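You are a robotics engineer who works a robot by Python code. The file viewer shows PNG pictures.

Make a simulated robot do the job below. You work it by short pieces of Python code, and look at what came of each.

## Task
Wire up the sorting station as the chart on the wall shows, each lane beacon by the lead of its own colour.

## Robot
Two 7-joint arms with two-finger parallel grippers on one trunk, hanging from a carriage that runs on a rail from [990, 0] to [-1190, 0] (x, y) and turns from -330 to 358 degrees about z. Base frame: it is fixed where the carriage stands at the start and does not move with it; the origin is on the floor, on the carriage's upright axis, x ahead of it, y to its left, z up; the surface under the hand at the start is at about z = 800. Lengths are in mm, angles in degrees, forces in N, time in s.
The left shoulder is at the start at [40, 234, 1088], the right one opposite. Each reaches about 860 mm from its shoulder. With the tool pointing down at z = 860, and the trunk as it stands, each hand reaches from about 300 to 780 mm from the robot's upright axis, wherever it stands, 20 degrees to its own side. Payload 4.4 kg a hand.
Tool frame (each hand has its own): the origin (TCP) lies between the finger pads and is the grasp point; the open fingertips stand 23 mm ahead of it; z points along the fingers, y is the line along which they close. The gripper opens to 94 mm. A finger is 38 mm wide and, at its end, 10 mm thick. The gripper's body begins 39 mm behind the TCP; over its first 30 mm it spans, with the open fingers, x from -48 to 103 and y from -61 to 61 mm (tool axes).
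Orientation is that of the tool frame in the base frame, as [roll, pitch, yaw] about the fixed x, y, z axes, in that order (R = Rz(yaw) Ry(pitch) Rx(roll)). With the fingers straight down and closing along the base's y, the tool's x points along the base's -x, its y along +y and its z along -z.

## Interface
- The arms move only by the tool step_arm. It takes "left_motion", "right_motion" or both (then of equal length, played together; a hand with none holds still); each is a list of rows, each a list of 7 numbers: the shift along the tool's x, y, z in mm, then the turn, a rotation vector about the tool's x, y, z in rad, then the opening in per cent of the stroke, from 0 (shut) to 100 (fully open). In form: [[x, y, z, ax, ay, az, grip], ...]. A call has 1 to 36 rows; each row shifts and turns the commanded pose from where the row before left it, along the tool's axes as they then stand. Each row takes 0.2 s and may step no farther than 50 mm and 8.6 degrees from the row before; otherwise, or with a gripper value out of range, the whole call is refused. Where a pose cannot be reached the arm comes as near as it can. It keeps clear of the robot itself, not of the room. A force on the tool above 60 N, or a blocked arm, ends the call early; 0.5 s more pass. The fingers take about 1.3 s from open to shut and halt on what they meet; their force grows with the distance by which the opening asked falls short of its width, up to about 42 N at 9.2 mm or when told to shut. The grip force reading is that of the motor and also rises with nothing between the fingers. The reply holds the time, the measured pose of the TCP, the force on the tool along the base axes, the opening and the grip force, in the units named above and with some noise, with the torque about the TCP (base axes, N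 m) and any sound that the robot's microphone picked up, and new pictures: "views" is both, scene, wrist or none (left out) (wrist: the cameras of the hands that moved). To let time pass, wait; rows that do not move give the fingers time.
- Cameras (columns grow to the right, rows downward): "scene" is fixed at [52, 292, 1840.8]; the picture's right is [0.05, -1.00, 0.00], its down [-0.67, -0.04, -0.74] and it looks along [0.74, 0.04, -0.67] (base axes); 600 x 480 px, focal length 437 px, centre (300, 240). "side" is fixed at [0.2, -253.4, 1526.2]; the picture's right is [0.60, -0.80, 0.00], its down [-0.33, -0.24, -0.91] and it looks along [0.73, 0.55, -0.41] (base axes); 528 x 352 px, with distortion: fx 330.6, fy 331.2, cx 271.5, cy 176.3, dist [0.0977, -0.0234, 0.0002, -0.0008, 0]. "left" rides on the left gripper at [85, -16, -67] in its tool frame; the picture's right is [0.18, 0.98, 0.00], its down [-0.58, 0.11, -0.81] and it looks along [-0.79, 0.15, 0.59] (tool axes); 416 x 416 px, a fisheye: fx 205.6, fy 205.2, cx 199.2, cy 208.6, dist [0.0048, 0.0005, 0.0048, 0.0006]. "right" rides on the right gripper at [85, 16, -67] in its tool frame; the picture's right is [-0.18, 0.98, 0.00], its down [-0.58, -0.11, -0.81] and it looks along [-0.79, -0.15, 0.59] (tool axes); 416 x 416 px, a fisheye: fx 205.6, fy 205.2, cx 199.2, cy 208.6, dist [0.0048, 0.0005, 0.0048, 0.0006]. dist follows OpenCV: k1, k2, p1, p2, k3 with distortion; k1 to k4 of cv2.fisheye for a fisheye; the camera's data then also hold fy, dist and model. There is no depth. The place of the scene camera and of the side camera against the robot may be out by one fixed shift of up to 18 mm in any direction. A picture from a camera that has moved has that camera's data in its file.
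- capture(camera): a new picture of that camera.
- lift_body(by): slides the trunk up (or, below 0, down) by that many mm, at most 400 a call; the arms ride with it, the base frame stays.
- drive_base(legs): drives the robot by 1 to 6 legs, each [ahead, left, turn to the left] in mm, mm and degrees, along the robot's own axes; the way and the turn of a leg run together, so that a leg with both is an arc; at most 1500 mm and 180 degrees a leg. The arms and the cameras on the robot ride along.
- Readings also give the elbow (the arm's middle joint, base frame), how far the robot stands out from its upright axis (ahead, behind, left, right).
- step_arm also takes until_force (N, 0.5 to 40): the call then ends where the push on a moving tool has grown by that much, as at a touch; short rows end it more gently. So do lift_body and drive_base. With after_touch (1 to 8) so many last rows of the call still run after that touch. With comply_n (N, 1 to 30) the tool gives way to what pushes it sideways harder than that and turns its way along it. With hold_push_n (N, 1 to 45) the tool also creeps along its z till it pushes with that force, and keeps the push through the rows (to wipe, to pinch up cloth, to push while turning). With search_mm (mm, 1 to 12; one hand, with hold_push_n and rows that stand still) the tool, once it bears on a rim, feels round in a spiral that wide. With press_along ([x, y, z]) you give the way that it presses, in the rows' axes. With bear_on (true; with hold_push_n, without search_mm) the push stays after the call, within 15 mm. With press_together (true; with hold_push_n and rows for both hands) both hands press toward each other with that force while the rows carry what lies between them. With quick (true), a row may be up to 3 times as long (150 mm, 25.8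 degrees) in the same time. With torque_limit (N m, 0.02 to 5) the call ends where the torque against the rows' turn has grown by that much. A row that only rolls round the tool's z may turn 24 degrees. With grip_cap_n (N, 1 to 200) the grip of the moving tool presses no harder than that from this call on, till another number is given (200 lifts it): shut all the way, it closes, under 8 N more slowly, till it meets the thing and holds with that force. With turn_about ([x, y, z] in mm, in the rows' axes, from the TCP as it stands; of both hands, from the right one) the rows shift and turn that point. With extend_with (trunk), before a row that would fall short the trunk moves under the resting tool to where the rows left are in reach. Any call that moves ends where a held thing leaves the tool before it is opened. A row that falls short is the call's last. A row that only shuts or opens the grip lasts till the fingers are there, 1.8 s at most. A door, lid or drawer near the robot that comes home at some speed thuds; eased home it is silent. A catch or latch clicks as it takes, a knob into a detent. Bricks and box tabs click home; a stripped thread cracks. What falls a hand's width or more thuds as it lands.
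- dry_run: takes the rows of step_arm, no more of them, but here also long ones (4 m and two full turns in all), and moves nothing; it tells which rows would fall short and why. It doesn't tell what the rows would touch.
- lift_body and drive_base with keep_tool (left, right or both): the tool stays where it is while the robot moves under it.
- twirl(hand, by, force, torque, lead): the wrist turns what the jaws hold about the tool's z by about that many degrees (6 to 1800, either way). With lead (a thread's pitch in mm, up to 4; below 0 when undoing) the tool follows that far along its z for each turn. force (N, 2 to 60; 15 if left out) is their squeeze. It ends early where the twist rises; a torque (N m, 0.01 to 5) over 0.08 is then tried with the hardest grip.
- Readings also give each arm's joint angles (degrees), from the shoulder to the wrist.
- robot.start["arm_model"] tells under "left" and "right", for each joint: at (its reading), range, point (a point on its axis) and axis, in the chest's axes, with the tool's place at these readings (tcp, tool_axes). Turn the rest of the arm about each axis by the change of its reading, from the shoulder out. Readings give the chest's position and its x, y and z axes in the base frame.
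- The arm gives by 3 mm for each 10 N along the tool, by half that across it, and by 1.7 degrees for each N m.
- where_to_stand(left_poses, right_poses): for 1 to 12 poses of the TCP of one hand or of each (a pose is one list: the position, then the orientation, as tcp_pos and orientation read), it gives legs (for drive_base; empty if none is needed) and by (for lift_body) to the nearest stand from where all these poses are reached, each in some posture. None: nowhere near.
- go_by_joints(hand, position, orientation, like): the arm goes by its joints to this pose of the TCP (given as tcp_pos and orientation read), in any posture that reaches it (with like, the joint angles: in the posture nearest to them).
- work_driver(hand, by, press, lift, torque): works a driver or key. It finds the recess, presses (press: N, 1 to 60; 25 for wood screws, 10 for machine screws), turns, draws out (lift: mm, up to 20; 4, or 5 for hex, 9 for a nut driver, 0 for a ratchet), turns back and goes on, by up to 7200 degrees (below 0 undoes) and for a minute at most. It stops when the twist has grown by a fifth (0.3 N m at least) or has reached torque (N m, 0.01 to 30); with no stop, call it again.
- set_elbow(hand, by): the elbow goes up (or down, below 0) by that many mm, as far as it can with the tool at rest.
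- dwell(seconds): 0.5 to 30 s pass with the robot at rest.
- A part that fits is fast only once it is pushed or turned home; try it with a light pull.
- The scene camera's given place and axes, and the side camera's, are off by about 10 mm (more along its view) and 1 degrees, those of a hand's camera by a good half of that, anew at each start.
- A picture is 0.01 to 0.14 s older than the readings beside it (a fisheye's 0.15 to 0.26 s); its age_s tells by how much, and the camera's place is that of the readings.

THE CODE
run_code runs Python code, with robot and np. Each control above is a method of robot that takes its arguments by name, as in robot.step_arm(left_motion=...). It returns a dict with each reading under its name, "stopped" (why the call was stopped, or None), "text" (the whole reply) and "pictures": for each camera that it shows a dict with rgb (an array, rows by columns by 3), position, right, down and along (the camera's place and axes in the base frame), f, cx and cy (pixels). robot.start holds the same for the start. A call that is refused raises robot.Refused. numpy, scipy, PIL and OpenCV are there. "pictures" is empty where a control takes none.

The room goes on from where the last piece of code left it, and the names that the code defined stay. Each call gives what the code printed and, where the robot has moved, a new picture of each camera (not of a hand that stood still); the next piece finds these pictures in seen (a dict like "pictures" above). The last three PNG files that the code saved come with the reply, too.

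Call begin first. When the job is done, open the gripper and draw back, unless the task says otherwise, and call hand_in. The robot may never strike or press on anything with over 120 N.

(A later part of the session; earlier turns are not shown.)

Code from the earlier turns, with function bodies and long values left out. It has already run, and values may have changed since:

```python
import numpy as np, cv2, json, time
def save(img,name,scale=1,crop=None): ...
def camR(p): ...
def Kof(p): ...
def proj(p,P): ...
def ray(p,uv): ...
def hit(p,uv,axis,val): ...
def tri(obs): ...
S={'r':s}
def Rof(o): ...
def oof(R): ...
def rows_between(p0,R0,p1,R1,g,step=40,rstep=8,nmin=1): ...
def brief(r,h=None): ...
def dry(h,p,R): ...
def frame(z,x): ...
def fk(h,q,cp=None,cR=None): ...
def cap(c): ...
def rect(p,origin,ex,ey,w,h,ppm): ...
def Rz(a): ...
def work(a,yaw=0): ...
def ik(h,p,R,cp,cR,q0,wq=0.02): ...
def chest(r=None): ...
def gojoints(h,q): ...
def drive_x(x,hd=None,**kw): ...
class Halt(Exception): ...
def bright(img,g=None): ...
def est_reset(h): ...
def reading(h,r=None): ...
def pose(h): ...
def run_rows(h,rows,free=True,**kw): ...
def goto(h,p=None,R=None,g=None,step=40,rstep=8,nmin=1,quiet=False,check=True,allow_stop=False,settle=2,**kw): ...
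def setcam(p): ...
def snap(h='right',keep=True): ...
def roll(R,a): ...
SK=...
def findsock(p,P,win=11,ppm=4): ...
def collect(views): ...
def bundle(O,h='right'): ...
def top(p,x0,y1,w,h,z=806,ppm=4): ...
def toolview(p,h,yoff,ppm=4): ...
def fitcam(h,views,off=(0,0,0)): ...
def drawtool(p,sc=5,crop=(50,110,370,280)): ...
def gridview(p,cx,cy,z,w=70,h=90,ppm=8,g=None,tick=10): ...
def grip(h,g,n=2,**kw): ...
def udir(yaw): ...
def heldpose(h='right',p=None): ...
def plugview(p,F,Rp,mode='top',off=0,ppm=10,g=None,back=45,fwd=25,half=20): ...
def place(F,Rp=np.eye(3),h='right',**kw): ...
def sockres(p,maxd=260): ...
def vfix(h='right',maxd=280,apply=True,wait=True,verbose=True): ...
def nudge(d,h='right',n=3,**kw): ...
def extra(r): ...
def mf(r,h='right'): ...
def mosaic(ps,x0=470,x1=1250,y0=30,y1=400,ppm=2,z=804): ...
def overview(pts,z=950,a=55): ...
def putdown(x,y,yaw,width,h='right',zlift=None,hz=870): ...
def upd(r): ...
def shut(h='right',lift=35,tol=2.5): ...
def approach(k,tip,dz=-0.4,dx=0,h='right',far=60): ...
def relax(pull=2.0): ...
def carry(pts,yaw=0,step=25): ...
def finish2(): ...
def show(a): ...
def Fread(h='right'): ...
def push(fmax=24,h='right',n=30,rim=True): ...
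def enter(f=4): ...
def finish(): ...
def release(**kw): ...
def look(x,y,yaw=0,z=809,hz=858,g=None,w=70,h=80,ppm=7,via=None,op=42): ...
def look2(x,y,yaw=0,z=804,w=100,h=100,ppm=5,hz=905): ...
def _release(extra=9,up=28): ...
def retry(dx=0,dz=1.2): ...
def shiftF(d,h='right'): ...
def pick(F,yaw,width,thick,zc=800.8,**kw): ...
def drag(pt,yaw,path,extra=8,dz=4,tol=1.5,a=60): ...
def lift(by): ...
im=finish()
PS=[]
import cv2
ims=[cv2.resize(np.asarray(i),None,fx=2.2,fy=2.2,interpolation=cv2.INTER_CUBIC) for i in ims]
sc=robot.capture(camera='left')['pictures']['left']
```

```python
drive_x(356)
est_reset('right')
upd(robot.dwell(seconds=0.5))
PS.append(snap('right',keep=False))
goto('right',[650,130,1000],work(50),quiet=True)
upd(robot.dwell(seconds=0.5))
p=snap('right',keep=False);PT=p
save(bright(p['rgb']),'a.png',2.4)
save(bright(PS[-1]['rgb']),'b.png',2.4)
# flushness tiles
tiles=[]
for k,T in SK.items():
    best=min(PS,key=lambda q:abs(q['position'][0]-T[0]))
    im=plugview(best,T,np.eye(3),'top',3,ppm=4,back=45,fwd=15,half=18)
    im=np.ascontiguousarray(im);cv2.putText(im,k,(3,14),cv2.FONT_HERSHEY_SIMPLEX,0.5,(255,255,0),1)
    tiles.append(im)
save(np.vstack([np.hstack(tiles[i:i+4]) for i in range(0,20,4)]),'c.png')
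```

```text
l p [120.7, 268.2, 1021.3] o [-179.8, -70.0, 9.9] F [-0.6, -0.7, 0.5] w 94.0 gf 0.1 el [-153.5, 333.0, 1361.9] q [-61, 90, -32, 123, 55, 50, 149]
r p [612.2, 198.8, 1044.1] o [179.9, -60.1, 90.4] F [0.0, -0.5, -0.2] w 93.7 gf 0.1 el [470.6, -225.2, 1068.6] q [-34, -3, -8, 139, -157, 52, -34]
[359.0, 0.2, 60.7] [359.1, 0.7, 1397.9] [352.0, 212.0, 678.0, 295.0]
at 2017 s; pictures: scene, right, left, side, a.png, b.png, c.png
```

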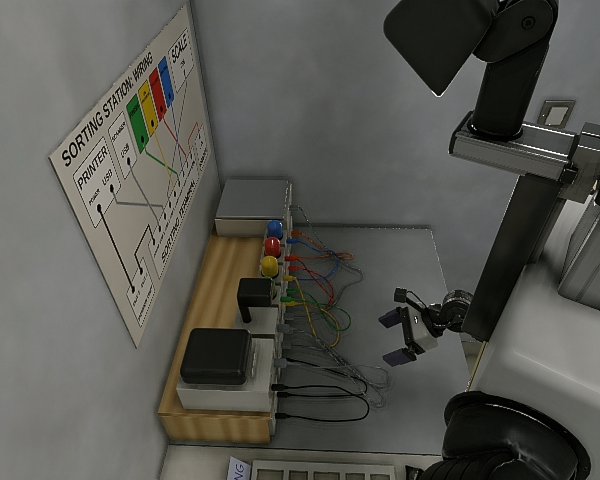

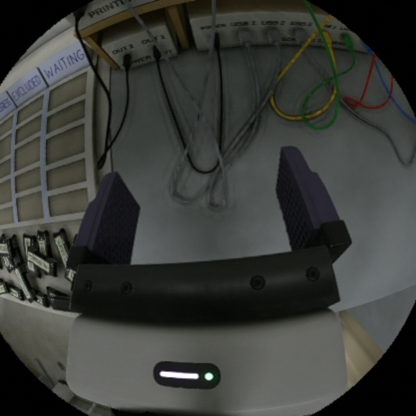

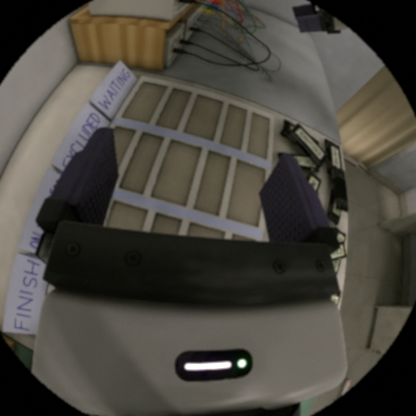

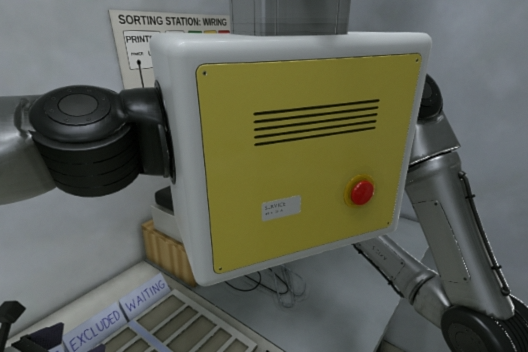

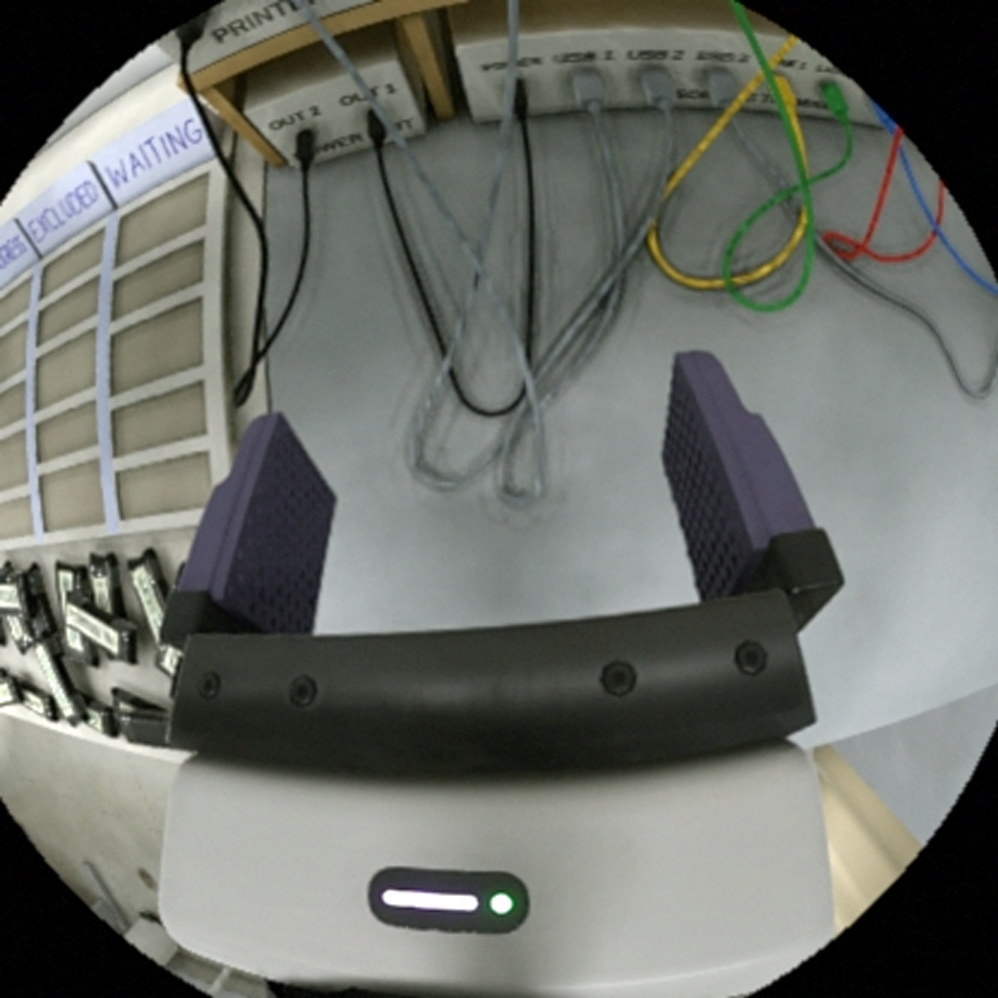

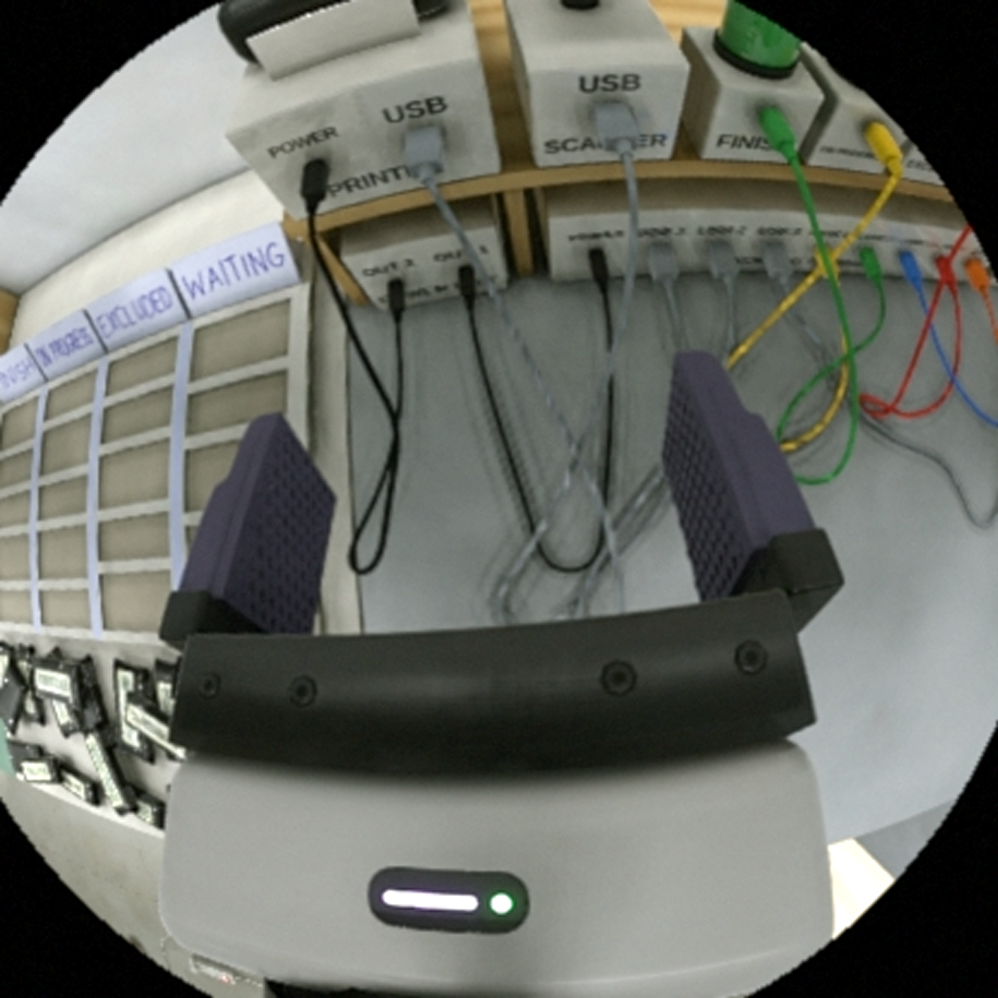

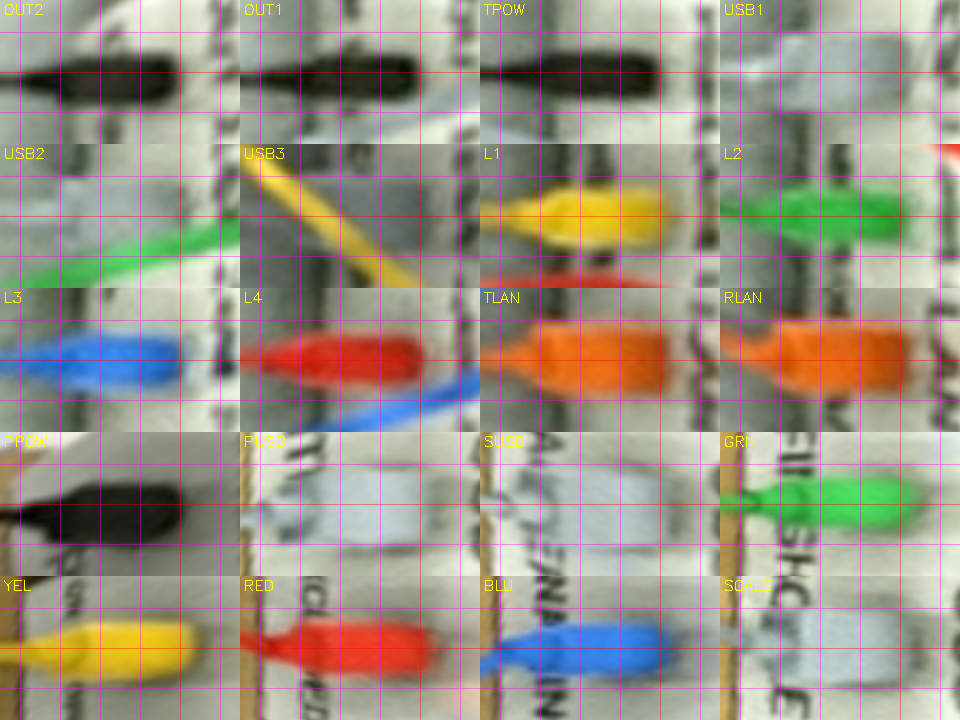

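```python
goto('right',[715,135,915],work(65),quiet=True,until_force=4)
upd(robot.dwell(seconds=0.7))
ps=[snap('right',keep=False) for i in range(3)]
p=dict(ps[0]);p['rgb']=np.mean([q['rgb'] for q in ps],0).astype(np.uint8)
im=gridview(p,710,260,806,240,280,3.6)
save(im,'a.png')
crop=p['rgb'][20:230,100:310].astype(float)
lo,hi=np.percentile(crop,[3,97]);save(np.clip((crop-lo)/(hi-lo)*255,0,255).astype(np.uint8),'b.png',4.5)
```

```text
at 2023 s; pictures: scene, right, side, a.png, b.png
```

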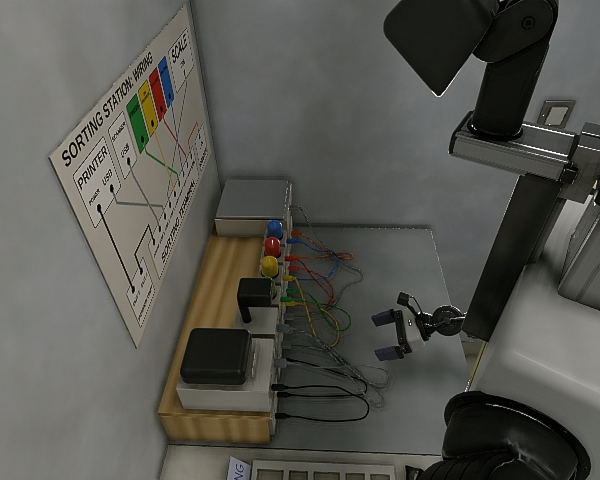

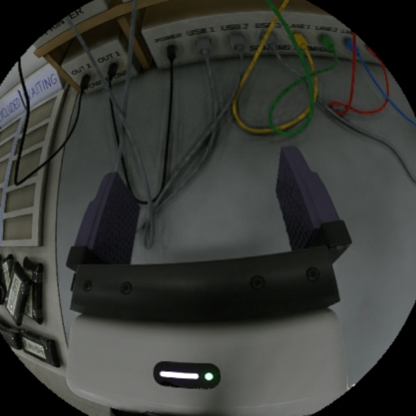

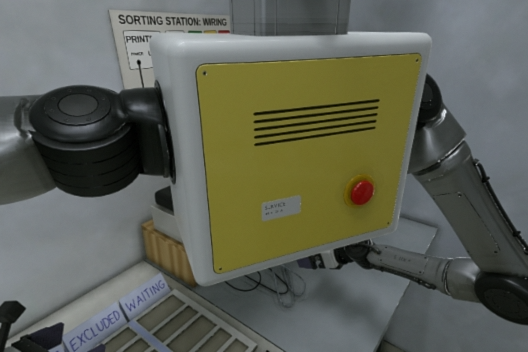

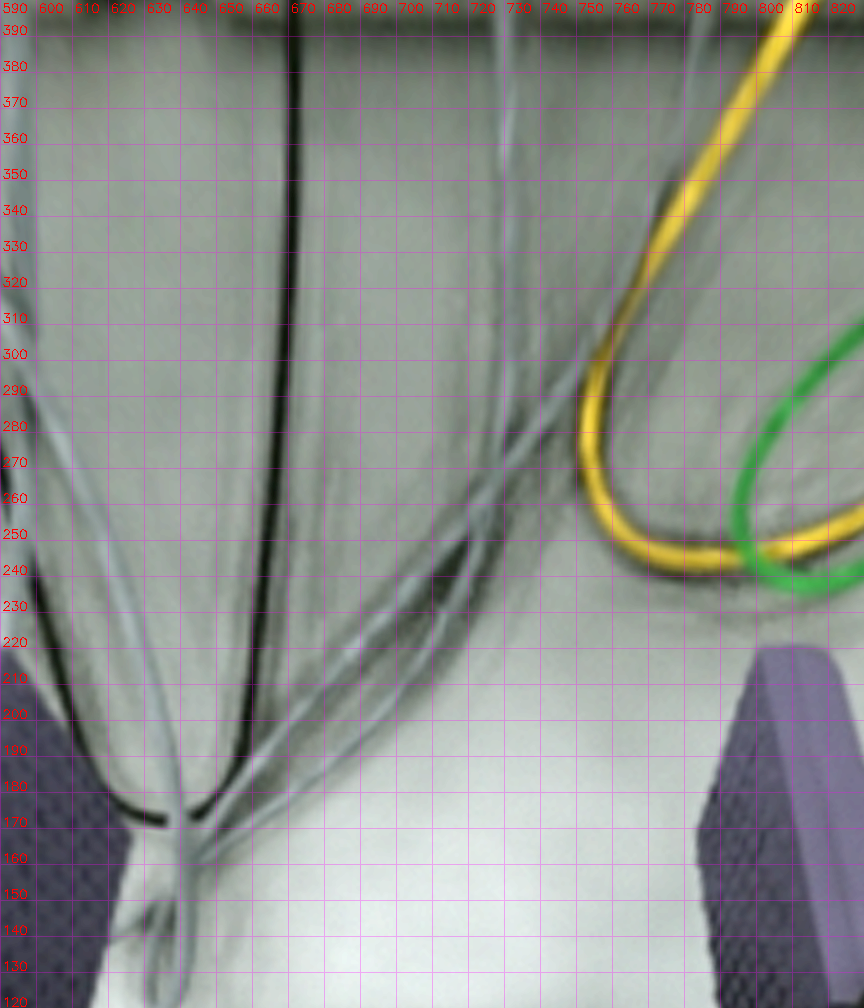

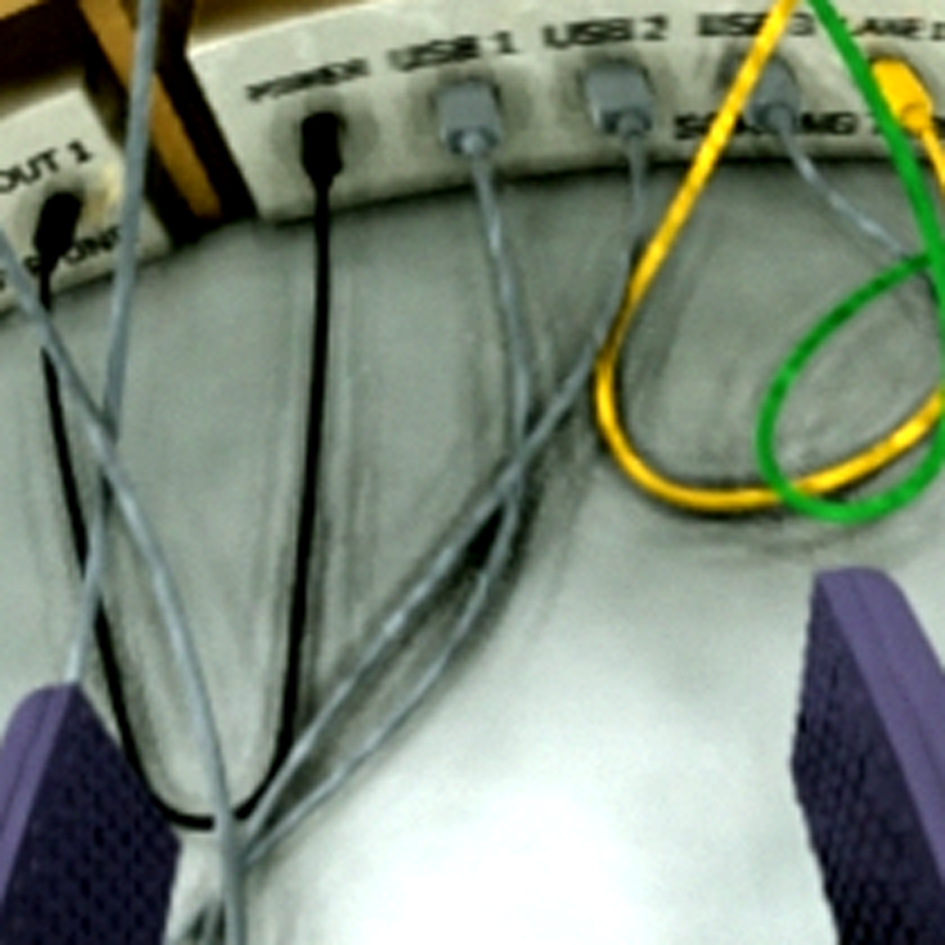

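```python
goto('right',[715,110,1060],work(60),g=100,quiet=True)
r=upd(robot.dwell(seconds=3))
brief(r)
sc=[robot.capture(camera='scene')['pictures']['scene']['rgb'] for i in range(4)]
a=np.mean(sc,0).astype(np.uint8)
src=np.float32([[50,157],[189,3],[213,165],[137,346]]);dst=np.float32([[0,0],[1100,0],[1100,620],[0,620]])
save(cv2.warpPerspective(a,cv2.getPerspectiveTransform(src,dst),(1100,620),flags=cv2.INTER_CUBIC),'a.png')
save(bright(a[170:460,150:440]),'b.png',3)
```

```text
l p [120.3, 268.6, 1019.6] o [-179.8, -70.0, 9.9] F [0.2, 0.3, -1.1] w 94.0 gf 0.0 el [-153.5, 333.0, 1361.9] q [-61, 90, -32, 123, 55, 50, 149]
r p [715.3, 109.5, 1059.5] o [-179.8, -60.0, 89.5] F [-0.1, 0.0, -0.7] w 93.7 gf 0.0 el [579.6, -327.1, 1113.2] q [-42, 18, 11, 142, -132, 46, -31]
at 2027 s; pictures: scene, right, side, a.png, b.png
```

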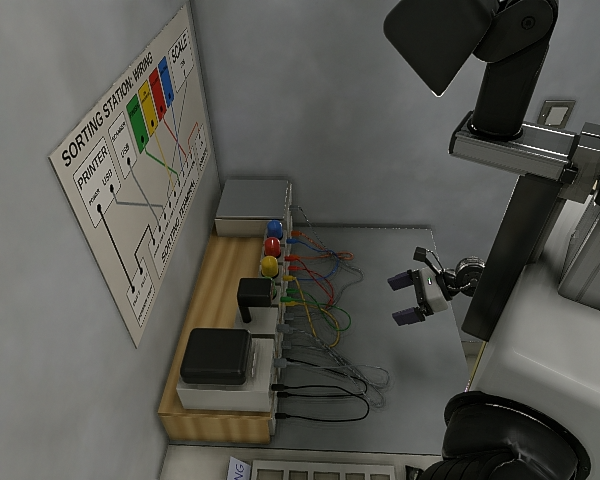

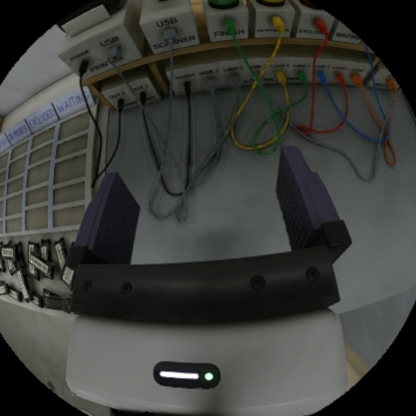

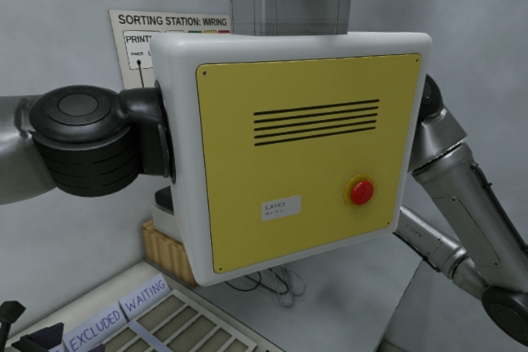

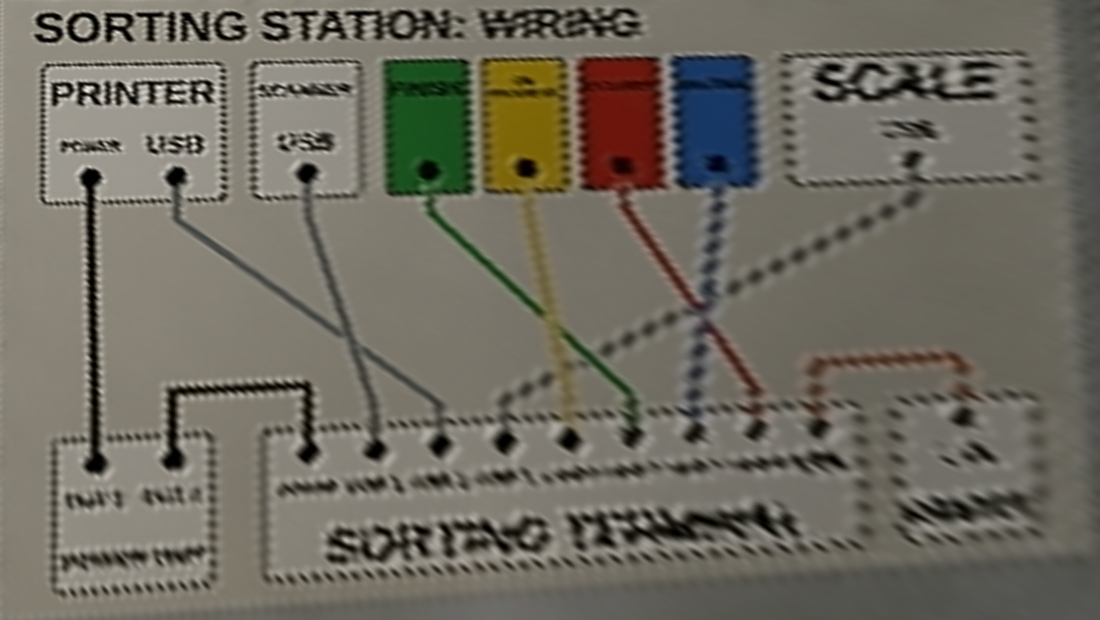

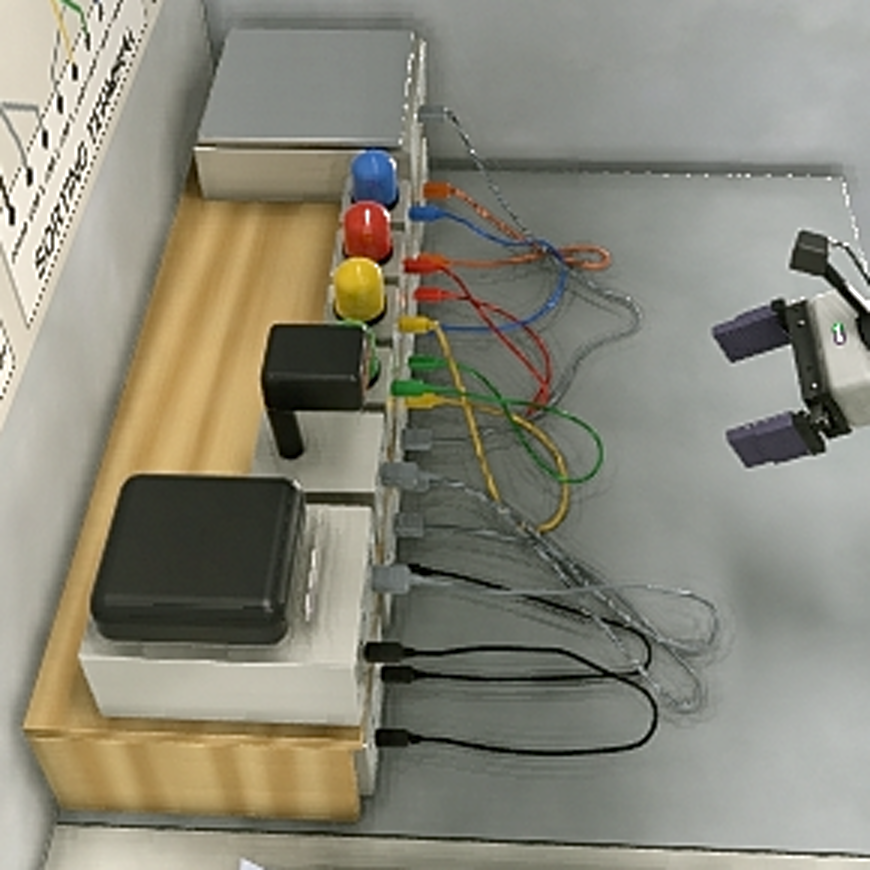

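Request:
hand_in()

```text
Handed in.
```

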